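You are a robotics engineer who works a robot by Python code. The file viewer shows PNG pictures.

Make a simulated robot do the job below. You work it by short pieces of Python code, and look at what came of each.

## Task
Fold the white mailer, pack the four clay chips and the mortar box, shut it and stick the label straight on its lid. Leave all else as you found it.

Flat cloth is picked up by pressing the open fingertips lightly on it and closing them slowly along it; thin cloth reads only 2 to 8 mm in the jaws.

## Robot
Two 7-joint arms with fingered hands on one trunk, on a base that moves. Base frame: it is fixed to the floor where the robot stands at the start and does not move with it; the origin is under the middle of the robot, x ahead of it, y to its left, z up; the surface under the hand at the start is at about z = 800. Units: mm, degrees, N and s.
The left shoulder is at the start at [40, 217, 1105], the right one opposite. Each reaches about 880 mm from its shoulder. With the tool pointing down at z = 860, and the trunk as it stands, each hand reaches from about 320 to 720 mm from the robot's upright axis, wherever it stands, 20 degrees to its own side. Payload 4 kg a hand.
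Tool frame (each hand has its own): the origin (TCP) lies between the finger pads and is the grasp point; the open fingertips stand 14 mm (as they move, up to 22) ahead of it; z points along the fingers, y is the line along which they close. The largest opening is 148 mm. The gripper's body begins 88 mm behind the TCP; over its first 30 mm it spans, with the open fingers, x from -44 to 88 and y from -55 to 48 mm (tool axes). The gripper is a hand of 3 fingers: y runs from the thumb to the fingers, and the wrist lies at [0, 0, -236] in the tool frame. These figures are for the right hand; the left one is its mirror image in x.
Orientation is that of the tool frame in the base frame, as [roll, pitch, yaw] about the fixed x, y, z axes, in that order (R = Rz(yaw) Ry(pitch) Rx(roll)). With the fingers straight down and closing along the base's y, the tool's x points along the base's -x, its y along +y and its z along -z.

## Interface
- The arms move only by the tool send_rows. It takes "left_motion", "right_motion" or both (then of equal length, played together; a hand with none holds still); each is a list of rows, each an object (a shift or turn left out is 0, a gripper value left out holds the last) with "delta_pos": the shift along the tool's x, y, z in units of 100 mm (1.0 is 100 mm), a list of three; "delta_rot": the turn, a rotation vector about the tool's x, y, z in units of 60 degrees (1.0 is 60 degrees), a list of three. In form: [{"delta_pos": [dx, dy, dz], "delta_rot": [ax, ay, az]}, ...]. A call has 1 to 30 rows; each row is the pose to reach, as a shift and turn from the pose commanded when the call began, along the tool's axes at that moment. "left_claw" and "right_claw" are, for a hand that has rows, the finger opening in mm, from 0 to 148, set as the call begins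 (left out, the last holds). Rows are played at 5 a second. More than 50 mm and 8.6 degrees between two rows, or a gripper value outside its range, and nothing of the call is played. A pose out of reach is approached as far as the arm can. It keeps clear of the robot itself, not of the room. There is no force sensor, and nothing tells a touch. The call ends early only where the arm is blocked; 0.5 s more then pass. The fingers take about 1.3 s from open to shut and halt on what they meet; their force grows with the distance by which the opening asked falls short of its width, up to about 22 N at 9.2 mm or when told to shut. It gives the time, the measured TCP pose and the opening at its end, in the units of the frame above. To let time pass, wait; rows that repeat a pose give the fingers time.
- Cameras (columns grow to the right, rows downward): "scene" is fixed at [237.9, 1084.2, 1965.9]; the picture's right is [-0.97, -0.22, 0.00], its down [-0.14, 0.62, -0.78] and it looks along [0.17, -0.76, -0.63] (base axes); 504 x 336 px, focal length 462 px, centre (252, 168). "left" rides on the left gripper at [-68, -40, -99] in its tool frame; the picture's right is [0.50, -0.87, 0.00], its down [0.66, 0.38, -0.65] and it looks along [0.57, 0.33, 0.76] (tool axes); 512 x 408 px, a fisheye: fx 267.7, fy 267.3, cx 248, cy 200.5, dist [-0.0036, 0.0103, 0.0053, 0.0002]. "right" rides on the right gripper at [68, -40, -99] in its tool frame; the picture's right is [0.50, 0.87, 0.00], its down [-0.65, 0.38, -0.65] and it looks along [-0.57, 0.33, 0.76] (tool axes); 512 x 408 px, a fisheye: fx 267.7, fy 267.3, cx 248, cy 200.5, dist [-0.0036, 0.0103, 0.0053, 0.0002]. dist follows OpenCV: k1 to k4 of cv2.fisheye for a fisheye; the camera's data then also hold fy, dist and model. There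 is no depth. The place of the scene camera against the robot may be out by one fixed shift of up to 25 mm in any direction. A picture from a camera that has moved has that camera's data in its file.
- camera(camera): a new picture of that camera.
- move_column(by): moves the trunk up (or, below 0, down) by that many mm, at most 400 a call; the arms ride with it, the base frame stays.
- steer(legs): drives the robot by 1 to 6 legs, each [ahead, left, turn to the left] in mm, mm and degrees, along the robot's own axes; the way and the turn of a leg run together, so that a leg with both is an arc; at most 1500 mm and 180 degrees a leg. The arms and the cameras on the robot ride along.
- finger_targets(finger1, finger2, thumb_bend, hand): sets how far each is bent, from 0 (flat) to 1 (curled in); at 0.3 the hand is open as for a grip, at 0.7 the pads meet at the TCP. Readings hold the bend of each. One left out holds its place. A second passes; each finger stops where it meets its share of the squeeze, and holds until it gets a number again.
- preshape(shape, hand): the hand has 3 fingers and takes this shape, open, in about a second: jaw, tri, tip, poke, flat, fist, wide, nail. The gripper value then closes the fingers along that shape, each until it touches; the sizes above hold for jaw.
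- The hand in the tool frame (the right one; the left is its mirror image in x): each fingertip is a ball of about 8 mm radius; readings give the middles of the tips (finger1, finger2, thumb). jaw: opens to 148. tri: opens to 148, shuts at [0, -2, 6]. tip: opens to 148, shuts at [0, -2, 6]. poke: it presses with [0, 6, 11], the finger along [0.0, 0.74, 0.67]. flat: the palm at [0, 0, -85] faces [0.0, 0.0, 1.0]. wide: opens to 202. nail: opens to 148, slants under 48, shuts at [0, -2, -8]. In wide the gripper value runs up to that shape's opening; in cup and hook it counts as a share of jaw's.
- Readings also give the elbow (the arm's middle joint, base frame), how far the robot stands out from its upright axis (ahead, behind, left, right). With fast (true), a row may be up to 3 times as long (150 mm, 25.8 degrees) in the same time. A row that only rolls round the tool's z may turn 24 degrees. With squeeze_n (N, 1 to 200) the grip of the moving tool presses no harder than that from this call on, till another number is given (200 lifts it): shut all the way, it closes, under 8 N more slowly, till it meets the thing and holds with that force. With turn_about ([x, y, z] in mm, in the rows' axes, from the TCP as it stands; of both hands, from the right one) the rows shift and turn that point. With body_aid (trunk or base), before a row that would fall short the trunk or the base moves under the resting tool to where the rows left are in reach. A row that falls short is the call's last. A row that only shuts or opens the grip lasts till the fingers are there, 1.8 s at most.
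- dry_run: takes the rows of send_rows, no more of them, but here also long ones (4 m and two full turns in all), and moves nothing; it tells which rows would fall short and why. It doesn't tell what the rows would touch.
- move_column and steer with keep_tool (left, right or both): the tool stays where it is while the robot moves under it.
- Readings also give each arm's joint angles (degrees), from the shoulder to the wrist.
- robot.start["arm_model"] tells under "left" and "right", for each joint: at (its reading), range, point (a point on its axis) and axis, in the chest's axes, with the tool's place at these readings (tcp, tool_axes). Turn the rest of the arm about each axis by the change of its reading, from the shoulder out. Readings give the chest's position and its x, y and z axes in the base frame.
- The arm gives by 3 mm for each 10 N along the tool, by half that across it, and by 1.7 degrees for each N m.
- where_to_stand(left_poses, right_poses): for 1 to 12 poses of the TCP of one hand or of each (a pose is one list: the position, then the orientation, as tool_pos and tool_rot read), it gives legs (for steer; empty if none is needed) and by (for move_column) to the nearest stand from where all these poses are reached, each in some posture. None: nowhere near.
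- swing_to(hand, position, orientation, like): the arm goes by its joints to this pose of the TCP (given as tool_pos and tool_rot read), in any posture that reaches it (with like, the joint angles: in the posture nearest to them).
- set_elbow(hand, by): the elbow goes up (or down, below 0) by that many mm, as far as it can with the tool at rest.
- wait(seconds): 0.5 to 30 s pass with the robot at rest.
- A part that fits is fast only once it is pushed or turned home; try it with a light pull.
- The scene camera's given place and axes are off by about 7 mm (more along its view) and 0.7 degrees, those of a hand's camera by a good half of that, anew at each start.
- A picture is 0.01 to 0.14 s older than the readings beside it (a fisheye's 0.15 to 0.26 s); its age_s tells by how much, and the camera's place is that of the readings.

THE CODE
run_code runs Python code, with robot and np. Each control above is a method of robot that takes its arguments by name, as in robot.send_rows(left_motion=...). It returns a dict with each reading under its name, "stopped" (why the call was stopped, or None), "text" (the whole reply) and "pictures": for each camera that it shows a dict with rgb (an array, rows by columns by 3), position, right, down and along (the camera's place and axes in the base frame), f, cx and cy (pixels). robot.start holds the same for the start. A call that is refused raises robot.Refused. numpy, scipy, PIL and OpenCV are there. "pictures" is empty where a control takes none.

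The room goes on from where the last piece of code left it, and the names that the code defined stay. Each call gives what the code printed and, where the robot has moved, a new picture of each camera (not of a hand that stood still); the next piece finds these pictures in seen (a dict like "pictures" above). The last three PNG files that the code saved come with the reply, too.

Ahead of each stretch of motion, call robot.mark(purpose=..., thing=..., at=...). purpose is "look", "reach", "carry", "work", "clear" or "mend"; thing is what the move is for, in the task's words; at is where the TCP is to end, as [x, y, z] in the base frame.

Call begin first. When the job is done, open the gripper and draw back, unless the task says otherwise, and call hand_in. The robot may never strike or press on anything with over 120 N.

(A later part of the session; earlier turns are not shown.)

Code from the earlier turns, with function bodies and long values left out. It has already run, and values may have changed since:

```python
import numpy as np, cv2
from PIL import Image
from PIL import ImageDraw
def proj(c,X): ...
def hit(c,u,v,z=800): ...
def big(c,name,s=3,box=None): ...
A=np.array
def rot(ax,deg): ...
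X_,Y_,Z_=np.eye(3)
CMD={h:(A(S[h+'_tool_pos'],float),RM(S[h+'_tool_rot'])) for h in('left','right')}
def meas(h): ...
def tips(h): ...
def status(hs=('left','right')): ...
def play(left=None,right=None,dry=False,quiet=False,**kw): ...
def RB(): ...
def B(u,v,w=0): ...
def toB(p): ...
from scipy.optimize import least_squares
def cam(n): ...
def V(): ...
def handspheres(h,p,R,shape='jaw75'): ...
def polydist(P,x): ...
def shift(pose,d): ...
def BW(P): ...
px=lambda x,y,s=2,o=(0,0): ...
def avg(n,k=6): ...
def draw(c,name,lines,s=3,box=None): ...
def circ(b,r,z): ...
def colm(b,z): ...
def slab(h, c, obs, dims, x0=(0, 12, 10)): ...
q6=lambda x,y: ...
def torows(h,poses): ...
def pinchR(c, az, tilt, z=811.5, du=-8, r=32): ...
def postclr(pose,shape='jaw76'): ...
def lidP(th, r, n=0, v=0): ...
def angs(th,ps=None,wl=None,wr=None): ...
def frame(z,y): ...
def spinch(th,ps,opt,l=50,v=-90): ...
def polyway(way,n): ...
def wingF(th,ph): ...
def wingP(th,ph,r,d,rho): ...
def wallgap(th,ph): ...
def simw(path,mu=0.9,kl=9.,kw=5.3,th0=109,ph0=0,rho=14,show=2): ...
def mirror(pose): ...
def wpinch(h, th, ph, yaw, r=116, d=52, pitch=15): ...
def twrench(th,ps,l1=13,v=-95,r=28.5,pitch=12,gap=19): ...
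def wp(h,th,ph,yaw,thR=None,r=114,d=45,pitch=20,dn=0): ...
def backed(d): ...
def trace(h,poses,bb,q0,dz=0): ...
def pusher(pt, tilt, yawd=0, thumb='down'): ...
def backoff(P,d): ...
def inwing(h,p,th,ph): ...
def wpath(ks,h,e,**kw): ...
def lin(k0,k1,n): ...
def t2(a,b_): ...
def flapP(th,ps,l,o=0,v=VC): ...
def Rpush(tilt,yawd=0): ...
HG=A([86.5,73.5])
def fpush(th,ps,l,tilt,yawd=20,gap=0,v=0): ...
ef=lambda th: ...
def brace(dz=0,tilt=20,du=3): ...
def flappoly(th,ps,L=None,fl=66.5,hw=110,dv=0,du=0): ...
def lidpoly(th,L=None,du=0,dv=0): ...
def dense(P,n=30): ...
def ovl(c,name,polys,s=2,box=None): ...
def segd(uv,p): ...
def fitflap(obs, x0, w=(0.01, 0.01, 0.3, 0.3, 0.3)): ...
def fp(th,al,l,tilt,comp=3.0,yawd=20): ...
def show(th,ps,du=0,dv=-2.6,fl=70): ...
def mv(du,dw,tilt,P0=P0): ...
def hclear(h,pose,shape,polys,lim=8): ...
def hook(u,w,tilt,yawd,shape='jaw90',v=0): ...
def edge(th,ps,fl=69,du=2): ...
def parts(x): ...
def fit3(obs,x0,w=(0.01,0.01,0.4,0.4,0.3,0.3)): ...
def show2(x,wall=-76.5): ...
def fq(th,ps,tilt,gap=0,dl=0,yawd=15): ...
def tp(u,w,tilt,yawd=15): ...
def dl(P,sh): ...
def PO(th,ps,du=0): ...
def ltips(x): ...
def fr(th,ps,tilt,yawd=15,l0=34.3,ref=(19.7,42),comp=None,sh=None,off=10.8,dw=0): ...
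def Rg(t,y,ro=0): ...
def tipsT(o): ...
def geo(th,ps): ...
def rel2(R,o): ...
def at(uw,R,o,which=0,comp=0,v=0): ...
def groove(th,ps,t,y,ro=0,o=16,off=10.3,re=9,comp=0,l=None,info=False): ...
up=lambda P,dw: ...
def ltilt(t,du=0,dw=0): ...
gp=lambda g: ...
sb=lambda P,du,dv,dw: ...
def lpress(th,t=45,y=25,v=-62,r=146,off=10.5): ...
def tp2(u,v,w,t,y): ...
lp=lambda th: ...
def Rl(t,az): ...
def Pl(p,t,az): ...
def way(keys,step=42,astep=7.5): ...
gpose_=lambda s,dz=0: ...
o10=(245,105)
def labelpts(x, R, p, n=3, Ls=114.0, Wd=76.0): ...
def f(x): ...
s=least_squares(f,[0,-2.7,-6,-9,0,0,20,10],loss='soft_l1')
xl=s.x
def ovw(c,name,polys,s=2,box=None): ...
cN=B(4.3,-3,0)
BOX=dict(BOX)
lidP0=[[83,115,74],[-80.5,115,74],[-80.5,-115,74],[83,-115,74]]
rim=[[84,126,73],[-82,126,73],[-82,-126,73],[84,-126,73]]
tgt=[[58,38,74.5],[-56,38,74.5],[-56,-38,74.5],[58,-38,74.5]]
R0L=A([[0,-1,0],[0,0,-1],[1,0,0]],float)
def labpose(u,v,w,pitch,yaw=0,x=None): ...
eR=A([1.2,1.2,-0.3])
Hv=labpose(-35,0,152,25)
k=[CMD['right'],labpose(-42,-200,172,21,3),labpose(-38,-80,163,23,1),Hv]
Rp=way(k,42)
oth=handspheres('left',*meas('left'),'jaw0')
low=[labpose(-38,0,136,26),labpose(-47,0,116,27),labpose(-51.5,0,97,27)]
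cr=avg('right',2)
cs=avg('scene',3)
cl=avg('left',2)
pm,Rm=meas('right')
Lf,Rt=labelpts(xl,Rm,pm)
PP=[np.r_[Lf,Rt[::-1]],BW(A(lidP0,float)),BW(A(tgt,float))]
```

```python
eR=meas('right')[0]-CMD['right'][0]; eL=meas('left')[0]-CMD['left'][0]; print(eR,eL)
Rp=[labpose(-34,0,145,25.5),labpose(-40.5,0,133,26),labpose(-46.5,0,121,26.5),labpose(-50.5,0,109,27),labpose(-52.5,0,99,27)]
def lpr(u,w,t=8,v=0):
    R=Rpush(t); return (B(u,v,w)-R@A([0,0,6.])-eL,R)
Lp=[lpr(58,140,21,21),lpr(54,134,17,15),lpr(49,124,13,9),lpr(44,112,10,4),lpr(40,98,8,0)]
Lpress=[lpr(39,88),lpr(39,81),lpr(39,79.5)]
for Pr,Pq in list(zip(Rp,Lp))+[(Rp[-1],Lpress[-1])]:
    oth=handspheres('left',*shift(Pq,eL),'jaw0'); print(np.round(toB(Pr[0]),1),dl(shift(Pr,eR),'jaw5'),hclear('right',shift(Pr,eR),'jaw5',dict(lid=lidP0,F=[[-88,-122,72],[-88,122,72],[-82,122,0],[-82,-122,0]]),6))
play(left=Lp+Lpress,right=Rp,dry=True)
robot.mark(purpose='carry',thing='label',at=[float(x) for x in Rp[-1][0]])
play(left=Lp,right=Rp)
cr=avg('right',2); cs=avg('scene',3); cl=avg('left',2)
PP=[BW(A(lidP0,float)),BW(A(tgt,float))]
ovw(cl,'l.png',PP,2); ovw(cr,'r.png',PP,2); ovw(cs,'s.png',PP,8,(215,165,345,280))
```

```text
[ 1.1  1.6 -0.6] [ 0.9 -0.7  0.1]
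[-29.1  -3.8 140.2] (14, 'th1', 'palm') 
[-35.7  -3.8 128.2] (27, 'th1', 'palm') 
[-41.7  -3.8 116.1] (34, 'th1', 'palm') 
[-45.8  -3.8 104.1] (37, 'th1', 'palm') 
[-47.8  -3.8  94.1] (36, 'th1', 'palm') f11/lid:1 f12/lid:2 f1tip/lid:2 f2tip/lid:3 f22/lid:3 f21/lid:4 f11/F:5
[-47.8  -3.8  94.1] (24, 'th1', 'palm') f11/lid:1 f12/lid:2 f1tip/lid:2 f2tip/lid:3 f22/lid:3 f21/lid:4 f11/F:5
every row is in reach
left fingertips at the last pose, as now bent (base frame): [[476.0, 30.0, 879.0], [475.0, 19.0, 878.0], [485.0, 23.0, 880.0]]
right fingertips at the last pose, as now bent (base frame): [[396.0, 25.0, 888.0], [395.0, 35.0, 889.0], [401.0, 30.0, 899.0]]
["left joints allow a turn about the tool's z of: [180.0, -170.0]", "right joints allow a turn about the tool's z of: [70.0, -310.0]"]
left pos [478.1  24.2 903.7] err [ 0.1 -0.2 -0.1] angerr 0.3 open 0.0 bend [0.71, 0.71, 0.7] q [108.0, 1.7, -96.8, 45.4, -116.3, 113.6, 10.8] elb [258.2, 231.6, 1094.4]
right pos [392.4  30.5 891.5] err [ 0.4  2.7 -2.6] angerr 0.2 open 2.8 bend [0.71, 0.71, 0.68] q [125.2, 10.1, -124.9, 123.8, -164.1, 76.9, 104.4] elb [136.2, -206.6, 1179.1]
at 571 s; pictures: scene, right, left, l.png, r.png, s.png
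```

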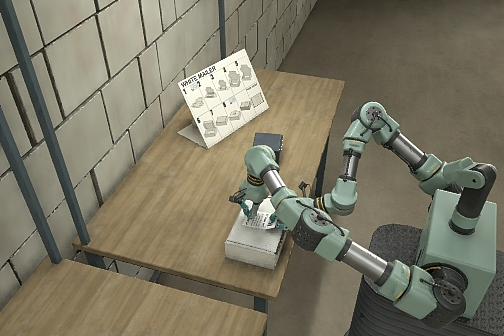

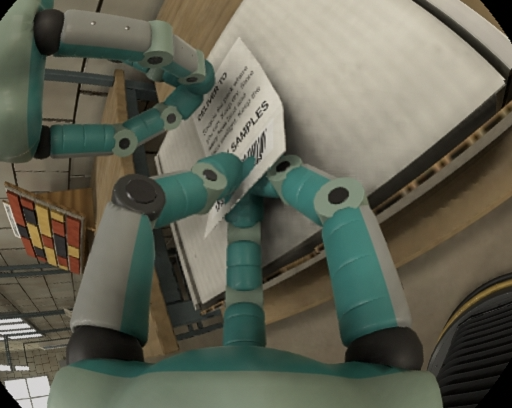

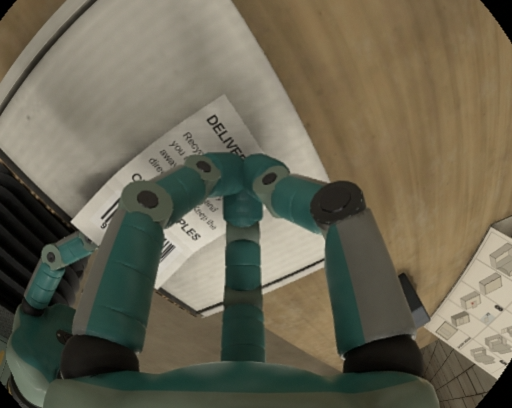

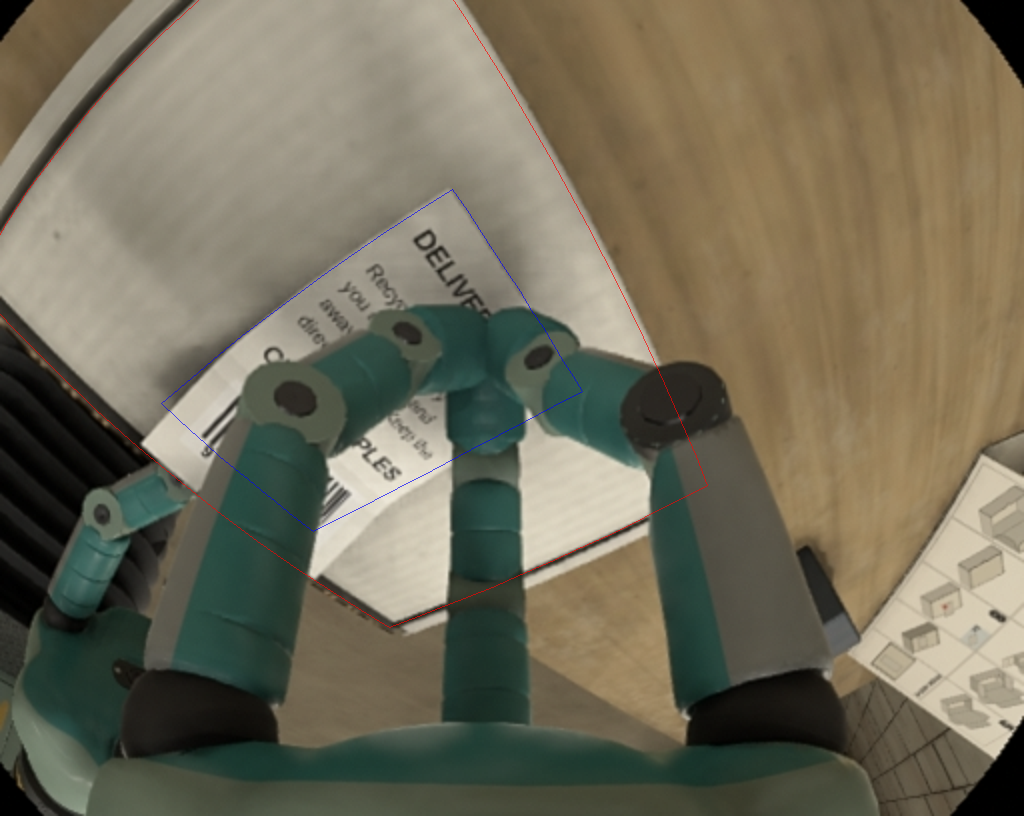

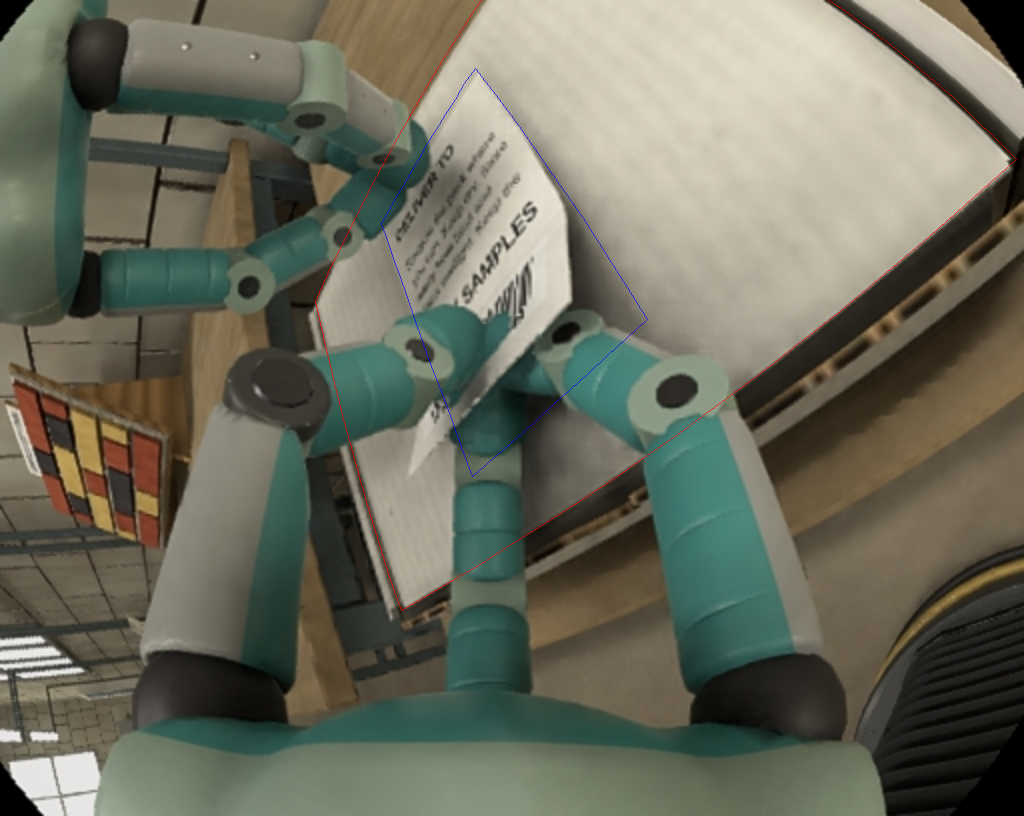

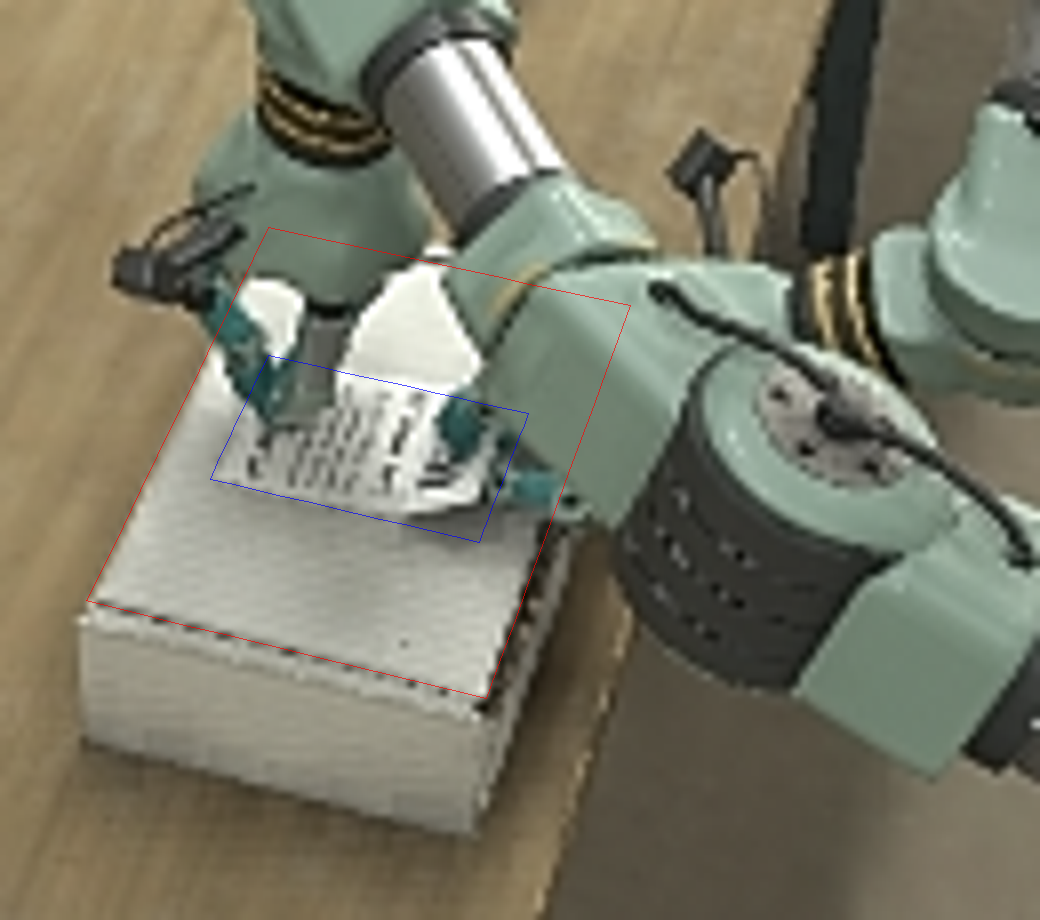

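```python
eL=meas('left')[0]-CMD['left'][0]
Lpress=[lpr(39,88),lpr(39,82),lpr(39,79.5)]
robot.mark(purpose='work',thing='label',at=[float(x) for x in Lpress[-1][0]])
play(left=Lpress); print(np.round([toB(t) for t in tips('left')],1))
P0=CMD['right']
Rp=[sb(P0,0,0,2),sb(P0,-1,0,4),sb(P0,-6,0,5.5),sb(P0,-16,0,7),sb(P0,-32,0,9),sb(P0,-55,0,13)]
r=robot.dry_run(right_motion=torows('right',Rp)); print(r['text'][:300])
cl=cam('left'); cr=cam('right'); ovw(cl,'l.png',PP,2); ovw(cr,'r.png',PP,2)
```

```text
["left joints allow a turn about the tool's z of: [180.0, -170.0]"]
left pos [477.5  24.7 890.7] err [-0.3  0.6  5.1] angerr 0.3 open 0.0 bend [0.71, 0.71, 0.7] q [106.7, 2.4, -96.4, 47.5, -116.7, 112.0, 13.0] elb [262.4, 240.4, 1086.8]
[[35.   6.8 85.1]
 [36.  -2.8 84.6]
 [44.3  0.5 85.8]]
every row is in reach
right fingertips at the last pose, as now bent (base frame): [[340.0, 30.0, 901.0], [340.0, 40.0, 901.0], [347.0, 35.0, 912.0]]
at 572 s; pictures: scene, left, l.png, r.png
```

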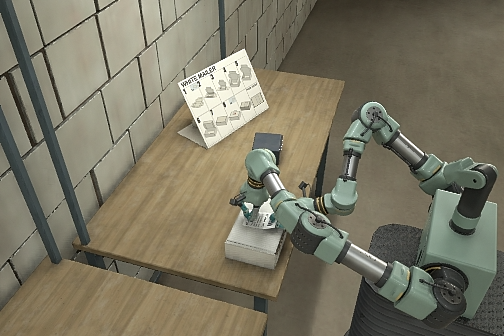

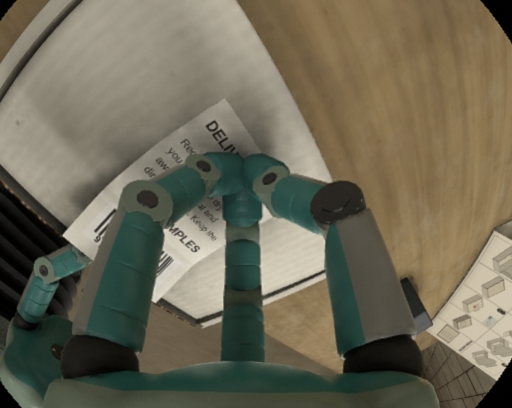

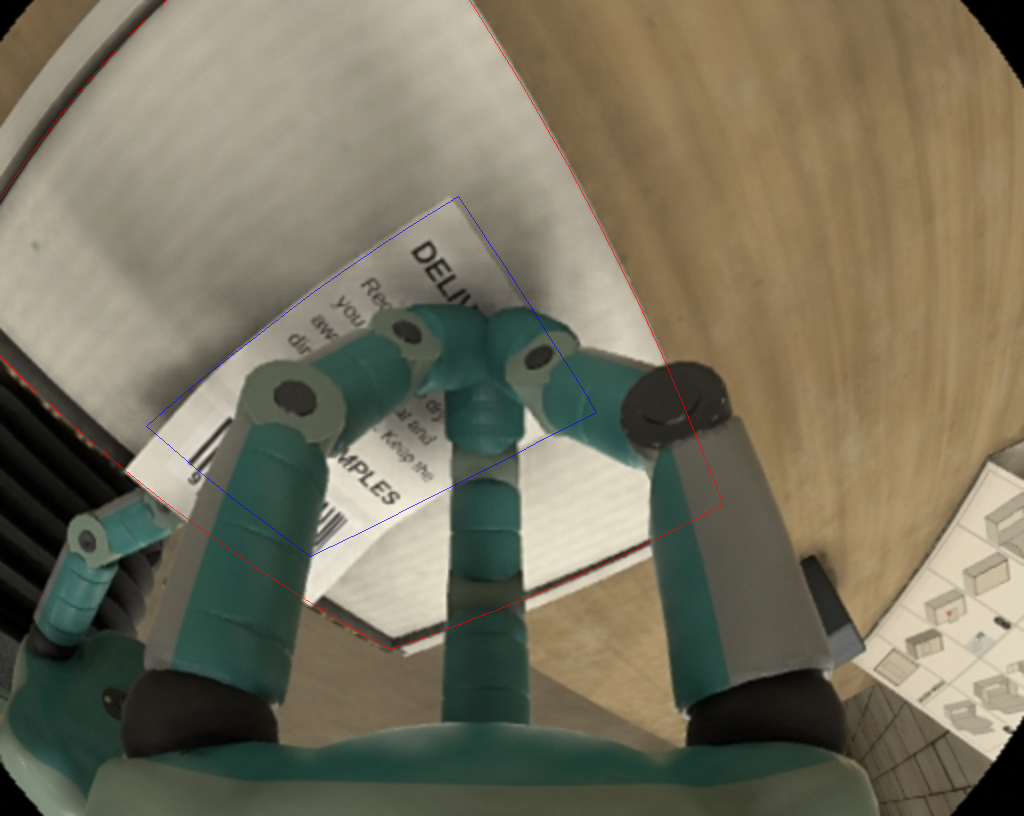

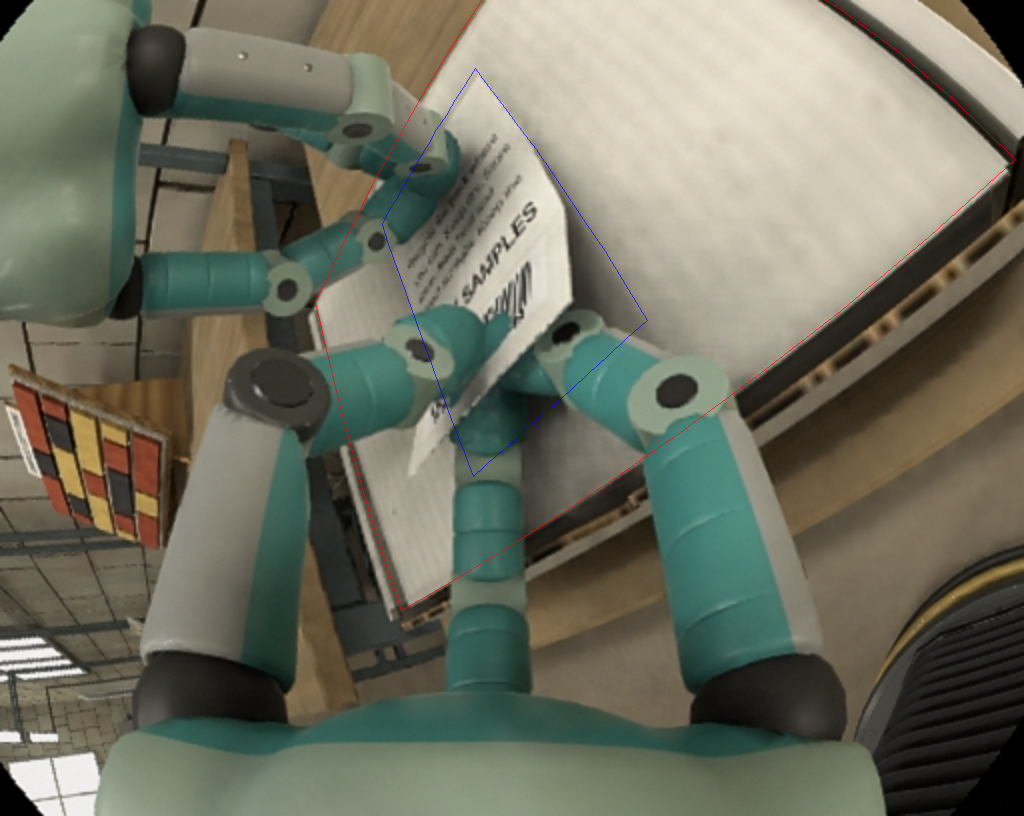

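```python
robot.mark(purpose='clear',thing='label',at=[float(x) for x in Rp[-1][0]])
play(right=Rp,right_claw=18)
cl=cam('left'); cr=avg('right',2); ovw(cl,'l.png',PP,2); ovw(cr,'r.png',PP,2)
```

```text
["right joints allow a turn about the tool's z of: [70.0, -320.0]"]
right pos [338.5  36.  909.5] err [1.3 3.2 2.4] angerr 0.2 open 16.9 bend [0.65, 0.65, 0.65] q [130.1, 9.1, -122.5, 133.5, -163.1, 84.2, 107.3] elb [116.8, -194.5, 1204.7]
at 574 s; pictures: scene, right, l.png, r.png
```

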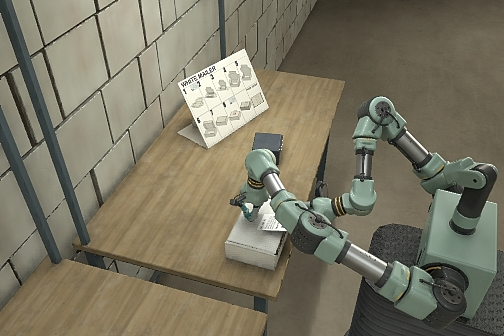

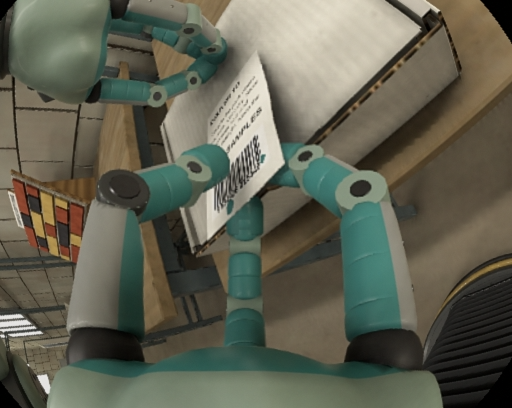

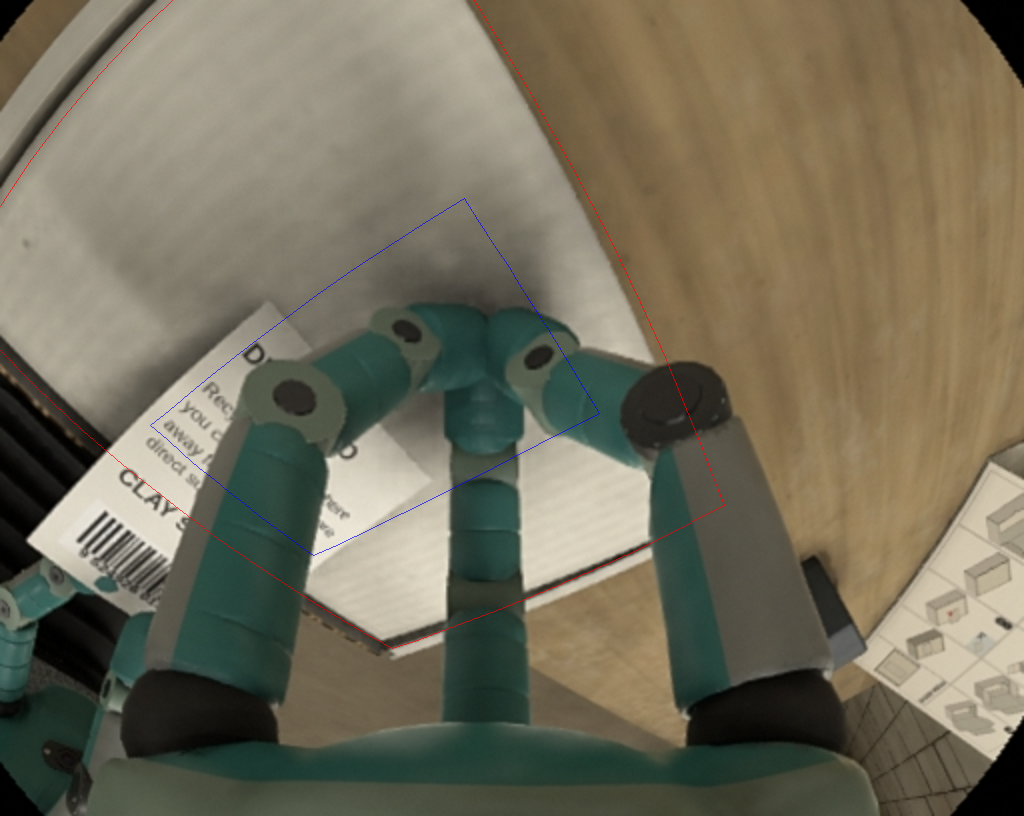

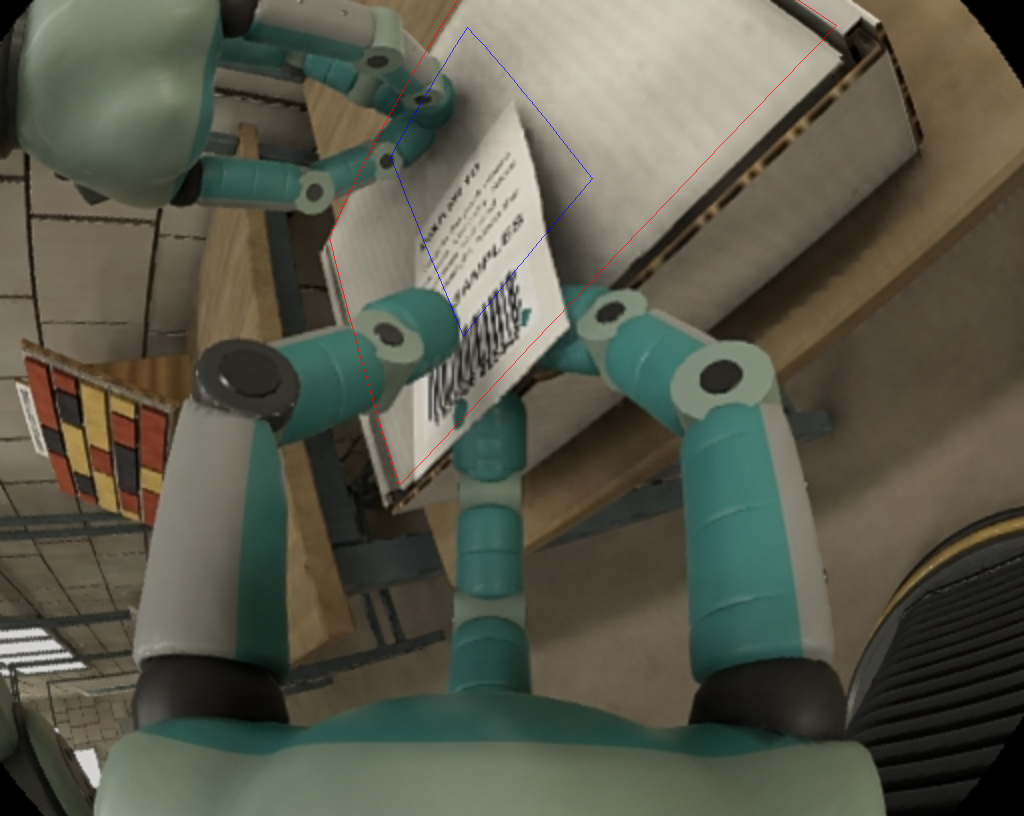

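```python
status()
for h in ('left','right'): print(h,np.round([toB(t) for t in tips(h)],1))
cs=avg('scene',4); cl=avg('left',2)
big(cr,'r.png',5,(170,30,350,270)); big(cl,'l.png',4,(0,130,260,350)); ovw(cs,'s.png',PP,8,(215,165,345,280))
```

```text
left pos [477.4  23.4 890.3] err [-0.4 -0.7  4.7] angerr 0.3 open 0.0 bend [0.71, 0.71, 0.7] q [106.6, 2.4, -96.4, 47.4, -116.7, 111.9, 13.0] elb [261.8, 237.2, 1085.4]
right pos [338.5  36.  909.5] err [1.3 3.2 2.4] angerr 0.2 open 16.9 bend [0.65, 0.65, 0.65] q [130.1, 9.1, -122.5, 133.5, -163.1, 84.2, 107.3] elb [116.8, -194.5, 1204.7]
left [[35.   5.4 84.7]
 [36.  -4.2 84.2]
 [44.4 -0.8 85.4]]
right [[ -98.2  -14.2   98. ]
 [-102.1   14.    99.8]
 [ -88.4    1.4  120.7]]
at 574 s; pictures: r.png, l.png, s.png
```

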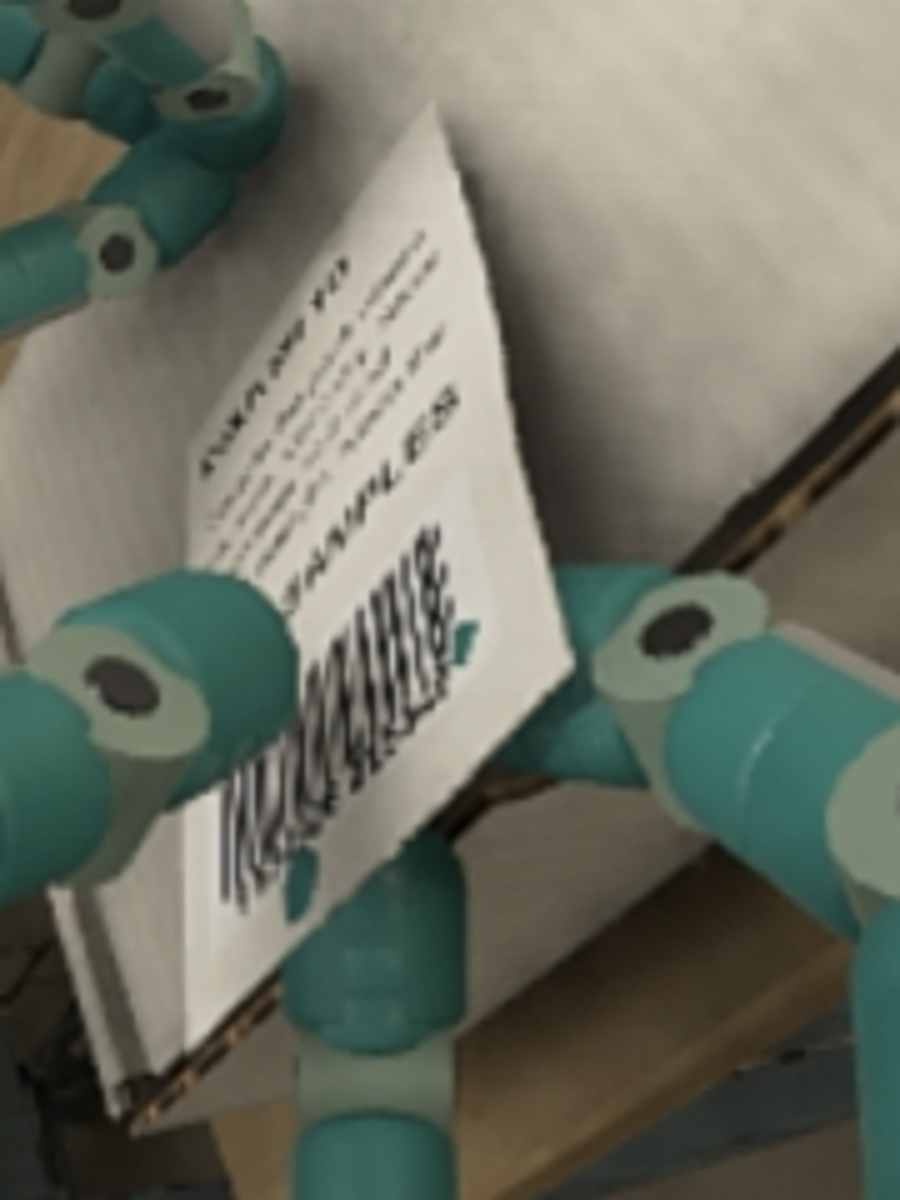

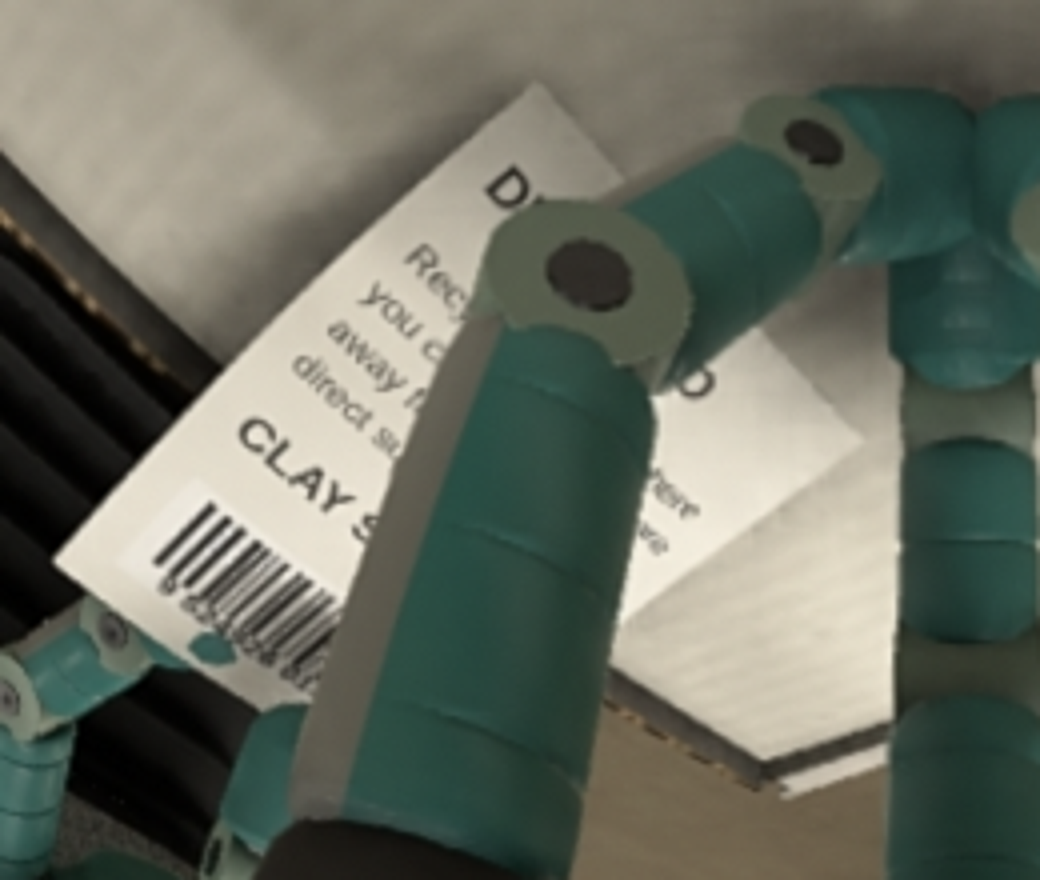

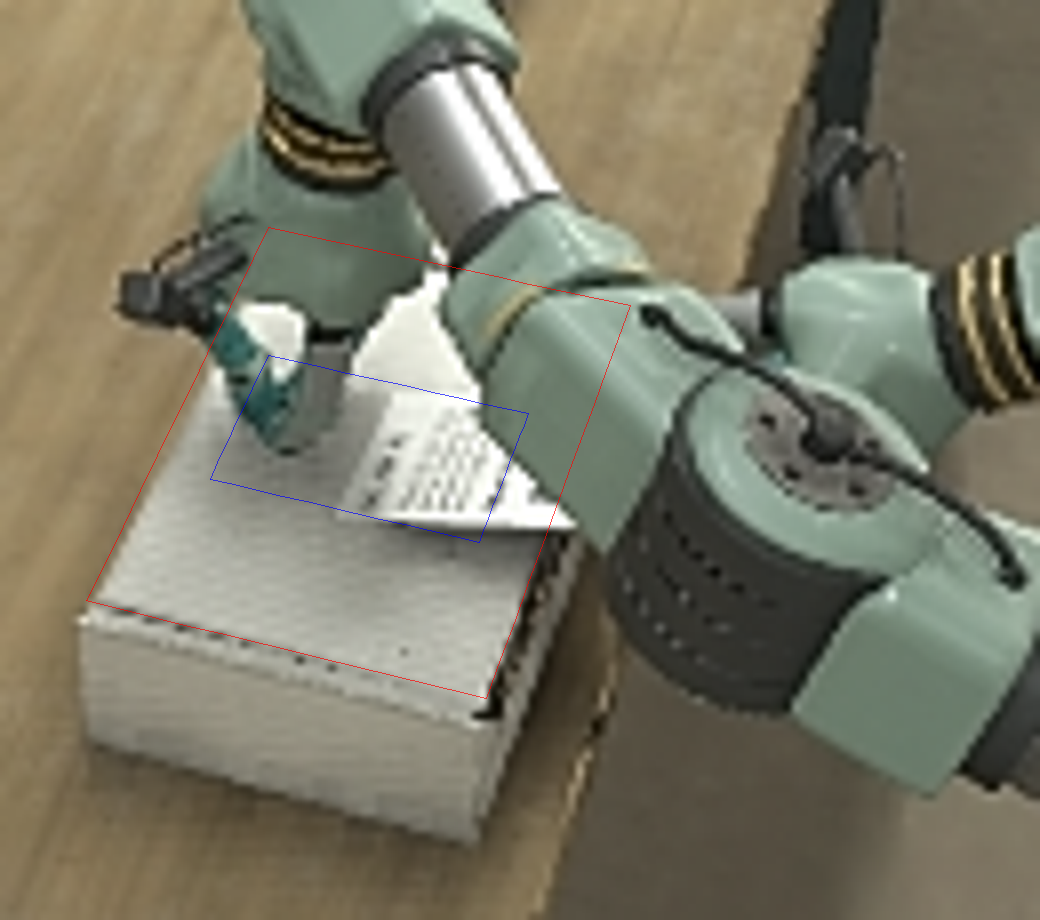

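```python
Lp=[lpr(39,92),lpr(42,108),lpr(48,126,9)]
robot.mark(purpose='mend',thing='label',at=[float(x) for x in CMD['right'][0]])
play(left=Lp,right=[CMD['right']],right_claw=0,squeeze_n=12)
cr=avg('right',2); cs=avg('scene',4); cl=avg('left',2)
ovw(cl,'l.png',PP,2); ovw(cr,'r.png',PP,2); ovw(cs,'s.png',PP,8,(215,165,345,280))
print(np.round([toB(t) for t in tips('right')],1))
```

```text
["left joints allow a turn about the tool's z of: [170.0, -180.0]", "right joints allow a turn about the tool's z of: [70.0, -320.0]"]
left pos [488.5  20.8 932.6] err [ 1.8 -2.4  0.5] angerr 0.3 open 0.0 bend [0.7, 0.71, 0.7] q [110.4, -1.9, -98.4, 36.3, -115.2, 115.8, 4.0] elb [250.2, 212.8, 1105.2]
right pos [338.9  34.6 907.4] err [1.7 1.8 0.3] angerr 0.2 open 0.0 bend [0.71, 0.71, 0.7] q [130.2, 9.0, -122.4, 133.6, -163.2, 84.3, 107.4] elb [119.4, -195.6, 1203.1]
[[-98.1  -7.2 101.2]
 [-99.3   2.9 101.9]
 [-93.   -0.9 109.9]]
at 576 s; pictures: scene, right, left, l.png, r.png, s.png
```

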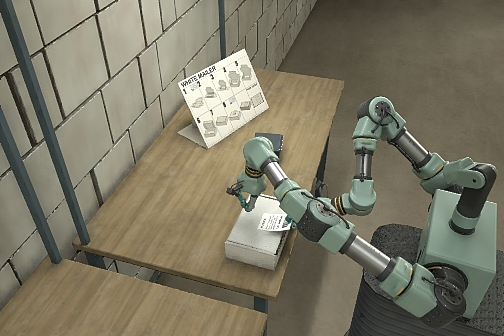

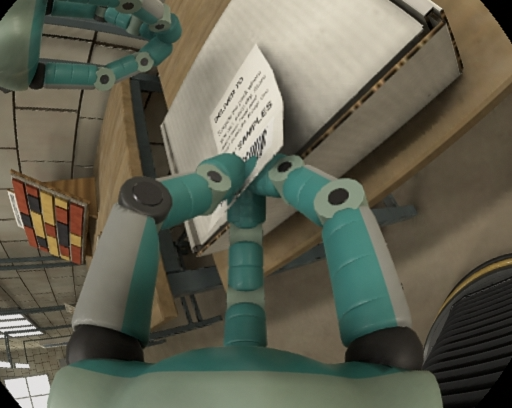

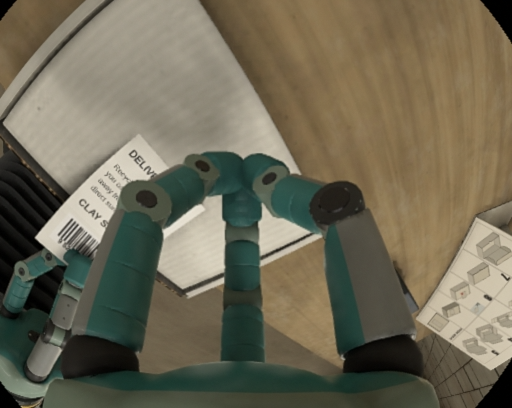

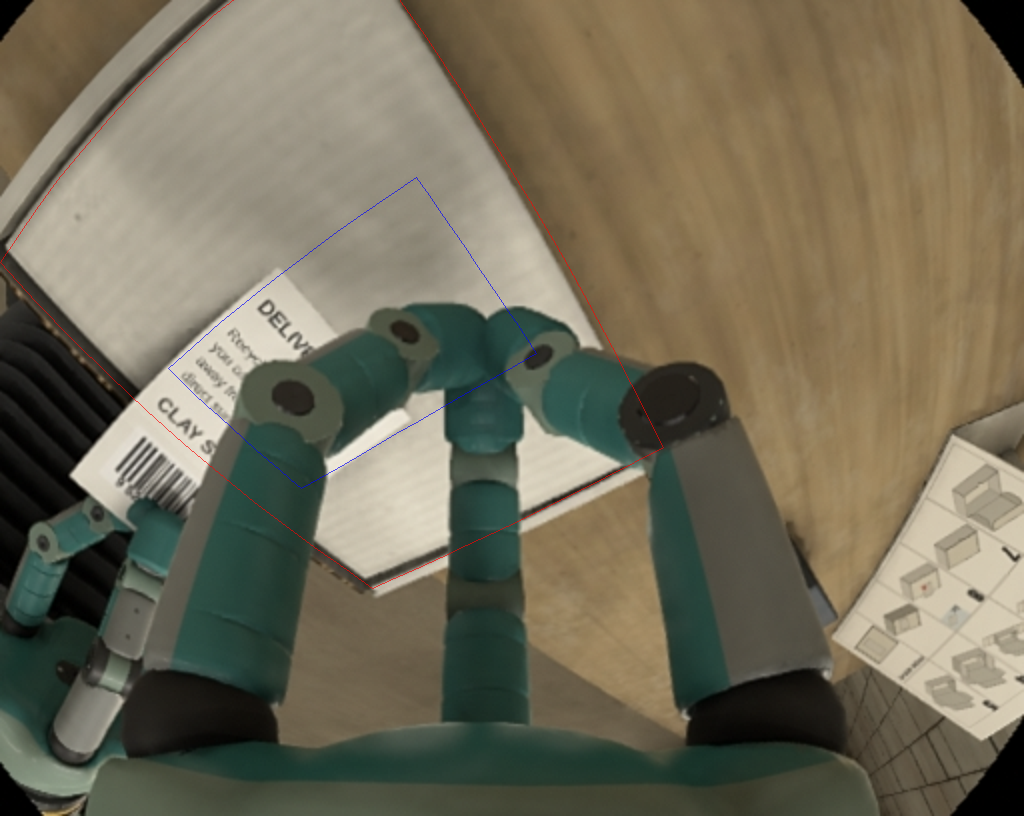

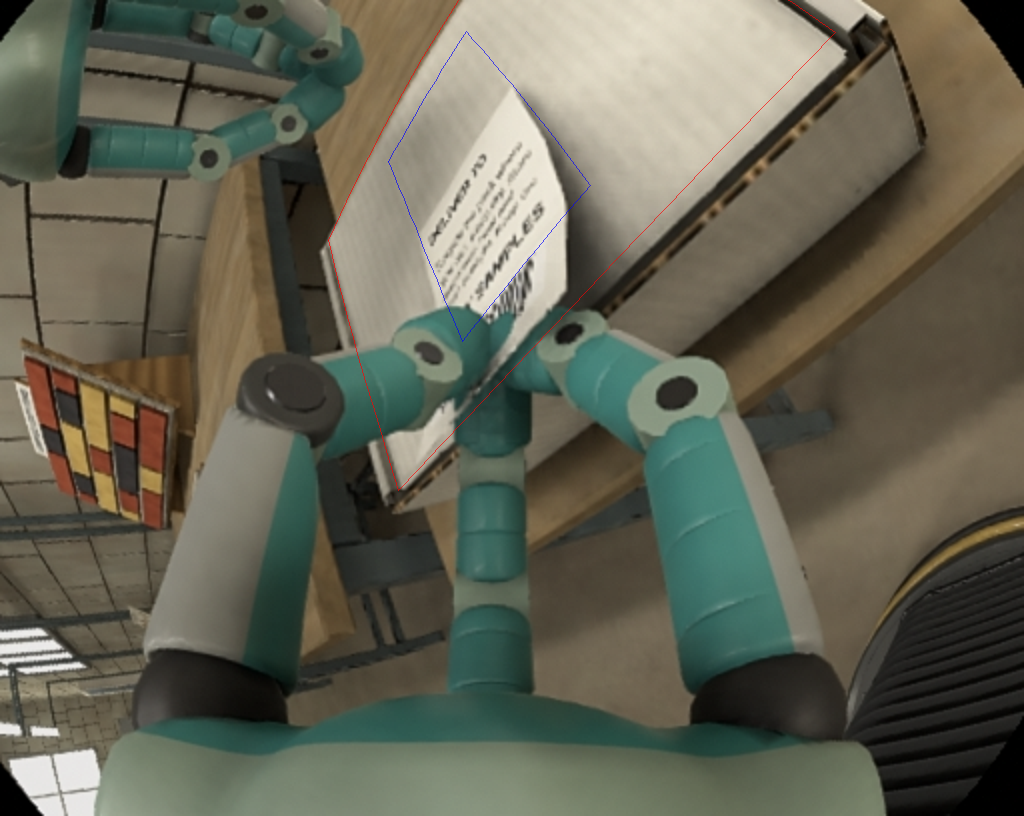

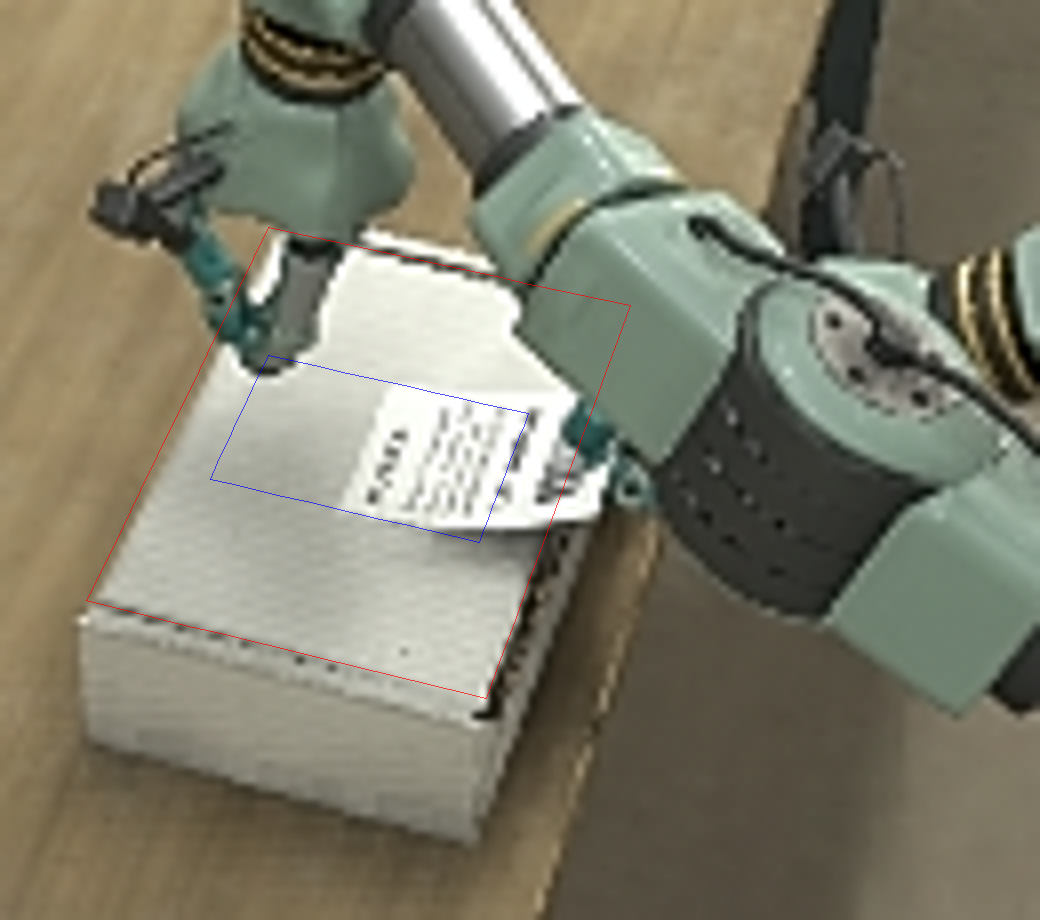

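```python
def lidfit(obs):
    def P(x):
        R=rot(Z_,x[2]); c=A([x[0],x[1],0]); hw=x[4]; zf=74+x[3]
        Q=A([[83,hw,74],[-80.5-x[5],hw,zf],[-80.5-x[5],-hw,zf],[83,-hw,74]])@R.T+c
        return dict(L=Q[[0,1]],F=Q[[1,2]],R=Q[[2,3]],B=Q[[3,0]]),Q
    def f(x):
        E,_=P(x); return np.r_[[segd(proj(c,BW(np.linspace(*E[k],25))),p) for c,k,p in obs],0.1*(x[3]+3),0.5*(x[4]-115.5),0.5*x[5]]
    s=least_squares(f,[0,0,0,-2,115.5,0],loss='soft_l1'); print(np.round(s.x,1),np.round(s.fun[:len(obs)],1)); return s.x,P(s.x)[1]
obs=[(cl,'L',px(*p)) for p in [(222,3),(140,78),(60,175),(8,243)]]+[(cl,'B',px(*p)) for p in [(400,3),(470,112),(545,250),(590,335)]]+[(cl,'F',px(*p)) for p in [(12,252),(70,325),(135,388),(320,540),(368,578)]]+[(cl,'R',px(*p)) for p in [(385,573),(440,548),(530,512),(625,463)]]
obs+=[(cr,'F',px(*p)) for p in [(835,57),(740,155),(650,252),(420,470)]]+[(cr,'R',px(*p)) for p in [(785,2),(835,42)]]+[(cr,'B',px(*p)) for p in [(458,3),(400,100),(335,228)]]+[(cr,'L',px(*p)) for p in [(340,290),(392,470)]]
xb,Q=lidfit(obs)
ovw(cl,'l.png',[BW(Q)],2); ovw(cr,'r.png',[BW(Q)],2)
for p in [(640,285),(760,170),(880,52)]: print('F top',np.round(toB(hit(cr,*px(*p),873)),1))
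for p in [(700,333),(820,240),(920,153)]: print('F bot',np.round(toB(hit(cr,*px(*p),800)),1))
```

```text
[ -2.2   1.1  -0.8  -5.5 116.4  -2.2] [0.  0.4 1.4 0.1 0.9 0.6 2.4 3.  1.4 1.7 0.8 1.5 0.4 0.4 1.6 0.3 2.4 1.  0.3 2.9 1.4 1.2 0.2 0.6 0.3 0.3 0.5 3.1]
F top [-90.8 -32.6  73. ]
F top [-91.5 -76.7  73. ]
F top [ -91.9 -118.3   73. ]
F bot [-83.  -10.8   0. ]
F bot [-86.6 -71.3   0. ]
F bot [ -87.8 -120.3    0. ]
at 576 s; pictures: l.png, r.png
```

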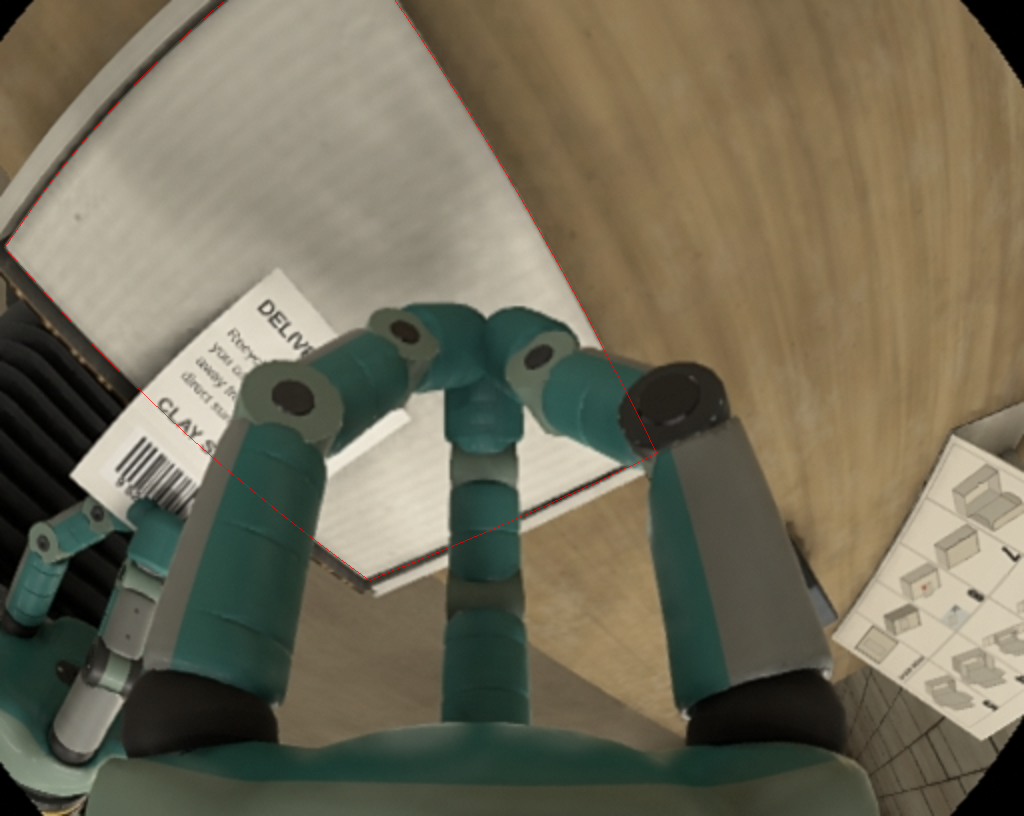

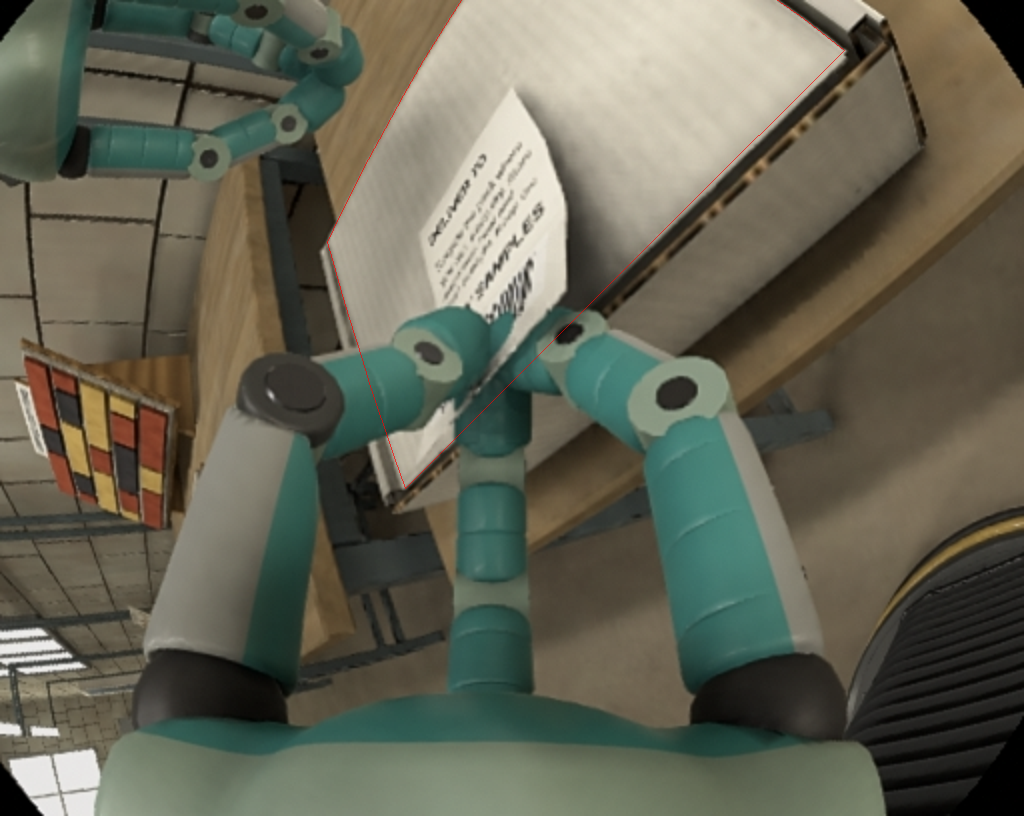

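```python
cN=B(-2.2,1.1,0); BOX=dict(BOX); BOX['c']=A([cN[0],cN[1],800.]); BOX['yaw']=-6.0
lw=lambda u: 74-5.5*(83-u)/163.5
lidP0=[[83,116,74],[-78.5,116,68.5],[-78.5,-116,68.5],[83,-116,74]]
tgt=[[59,38,lw(59)+.5],[-55,38,lw(-55)+.5],[-55,-38,lw(-55)+.5],[59,-38,lw(59)+.5]]
PP=[BW(A(lidP0,float)),BW(A(tgt,float))]
pm,Rm=meas('right')
def f(x):
    Lf,Rt=labelpts(x,Rm,pm)
    r=list(proj(cr,Rt[0])-px(566,288))+list(proj(cr,Rt[3])-px(514,88))+list(proj(cr,Lf[3])-px(420,232))+list(proj(cr,Lf[0])-px(418,468))
    r+=list(proj(cl,Lf[0])-px(71,476))+list(proj(cl,Lf[3])-px(279,267))+list(proj(cl,Rt[3])-px(410,418))
    for p in [(567,240),(562,190),(548,150),(535,122)]: r.append(segd(proj(cr,np.concatenate([np.linspace(Rt[i],Rt[i+1],8) for i in range(3)])),px(*p)))
    return np.r_[r,0.2*(x[1]+2.2)]
s=least_squares(f,[-3,-2,-4,-9,0,0,-12,-8],loss='soft_l1'); xl2=s.x; print(np.round(xl2,1),np.round(s.fun,1))
Lf,Rt=labelpts(xl2,Rm,pm); print(np.round([toB(p) for p in Lf],1),np.round([toB(p) for p in Rt],1))
ovw(cr,'r.png',[np.r_[Lf,Rt[::-1]]],5,(170,30,350,270)); ovw(cl,'l.png',[np.r_[Lf,Rt[::-1]]],4,(0,110,260,330))
```

```text
[ -4.5  -1.5  -0.5  -9.8   1.8  -0.  -11.7 -12.7] [ 0.3  0.7 -1.   0.9  1.2  1.7 -0.4 -2.3  0.3  0.6  0.3 -0.   1.3  0.5  0.   0.   0.3  0.7  0.1]
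[[-100.1   38.   107.9]
 [ -67.5   37.9   88.2]
 [ -31.7   38.1   75.6]
 [   6.    38.6   71.1]] [[-98.8 -37.9 110.5]
 [-66.2 -38.   90.9]
 [-30.4 -37.9  78.2]
 [  7.3 -37.4  73.8]]
at 576 s; pictures: r.png, l.png
```

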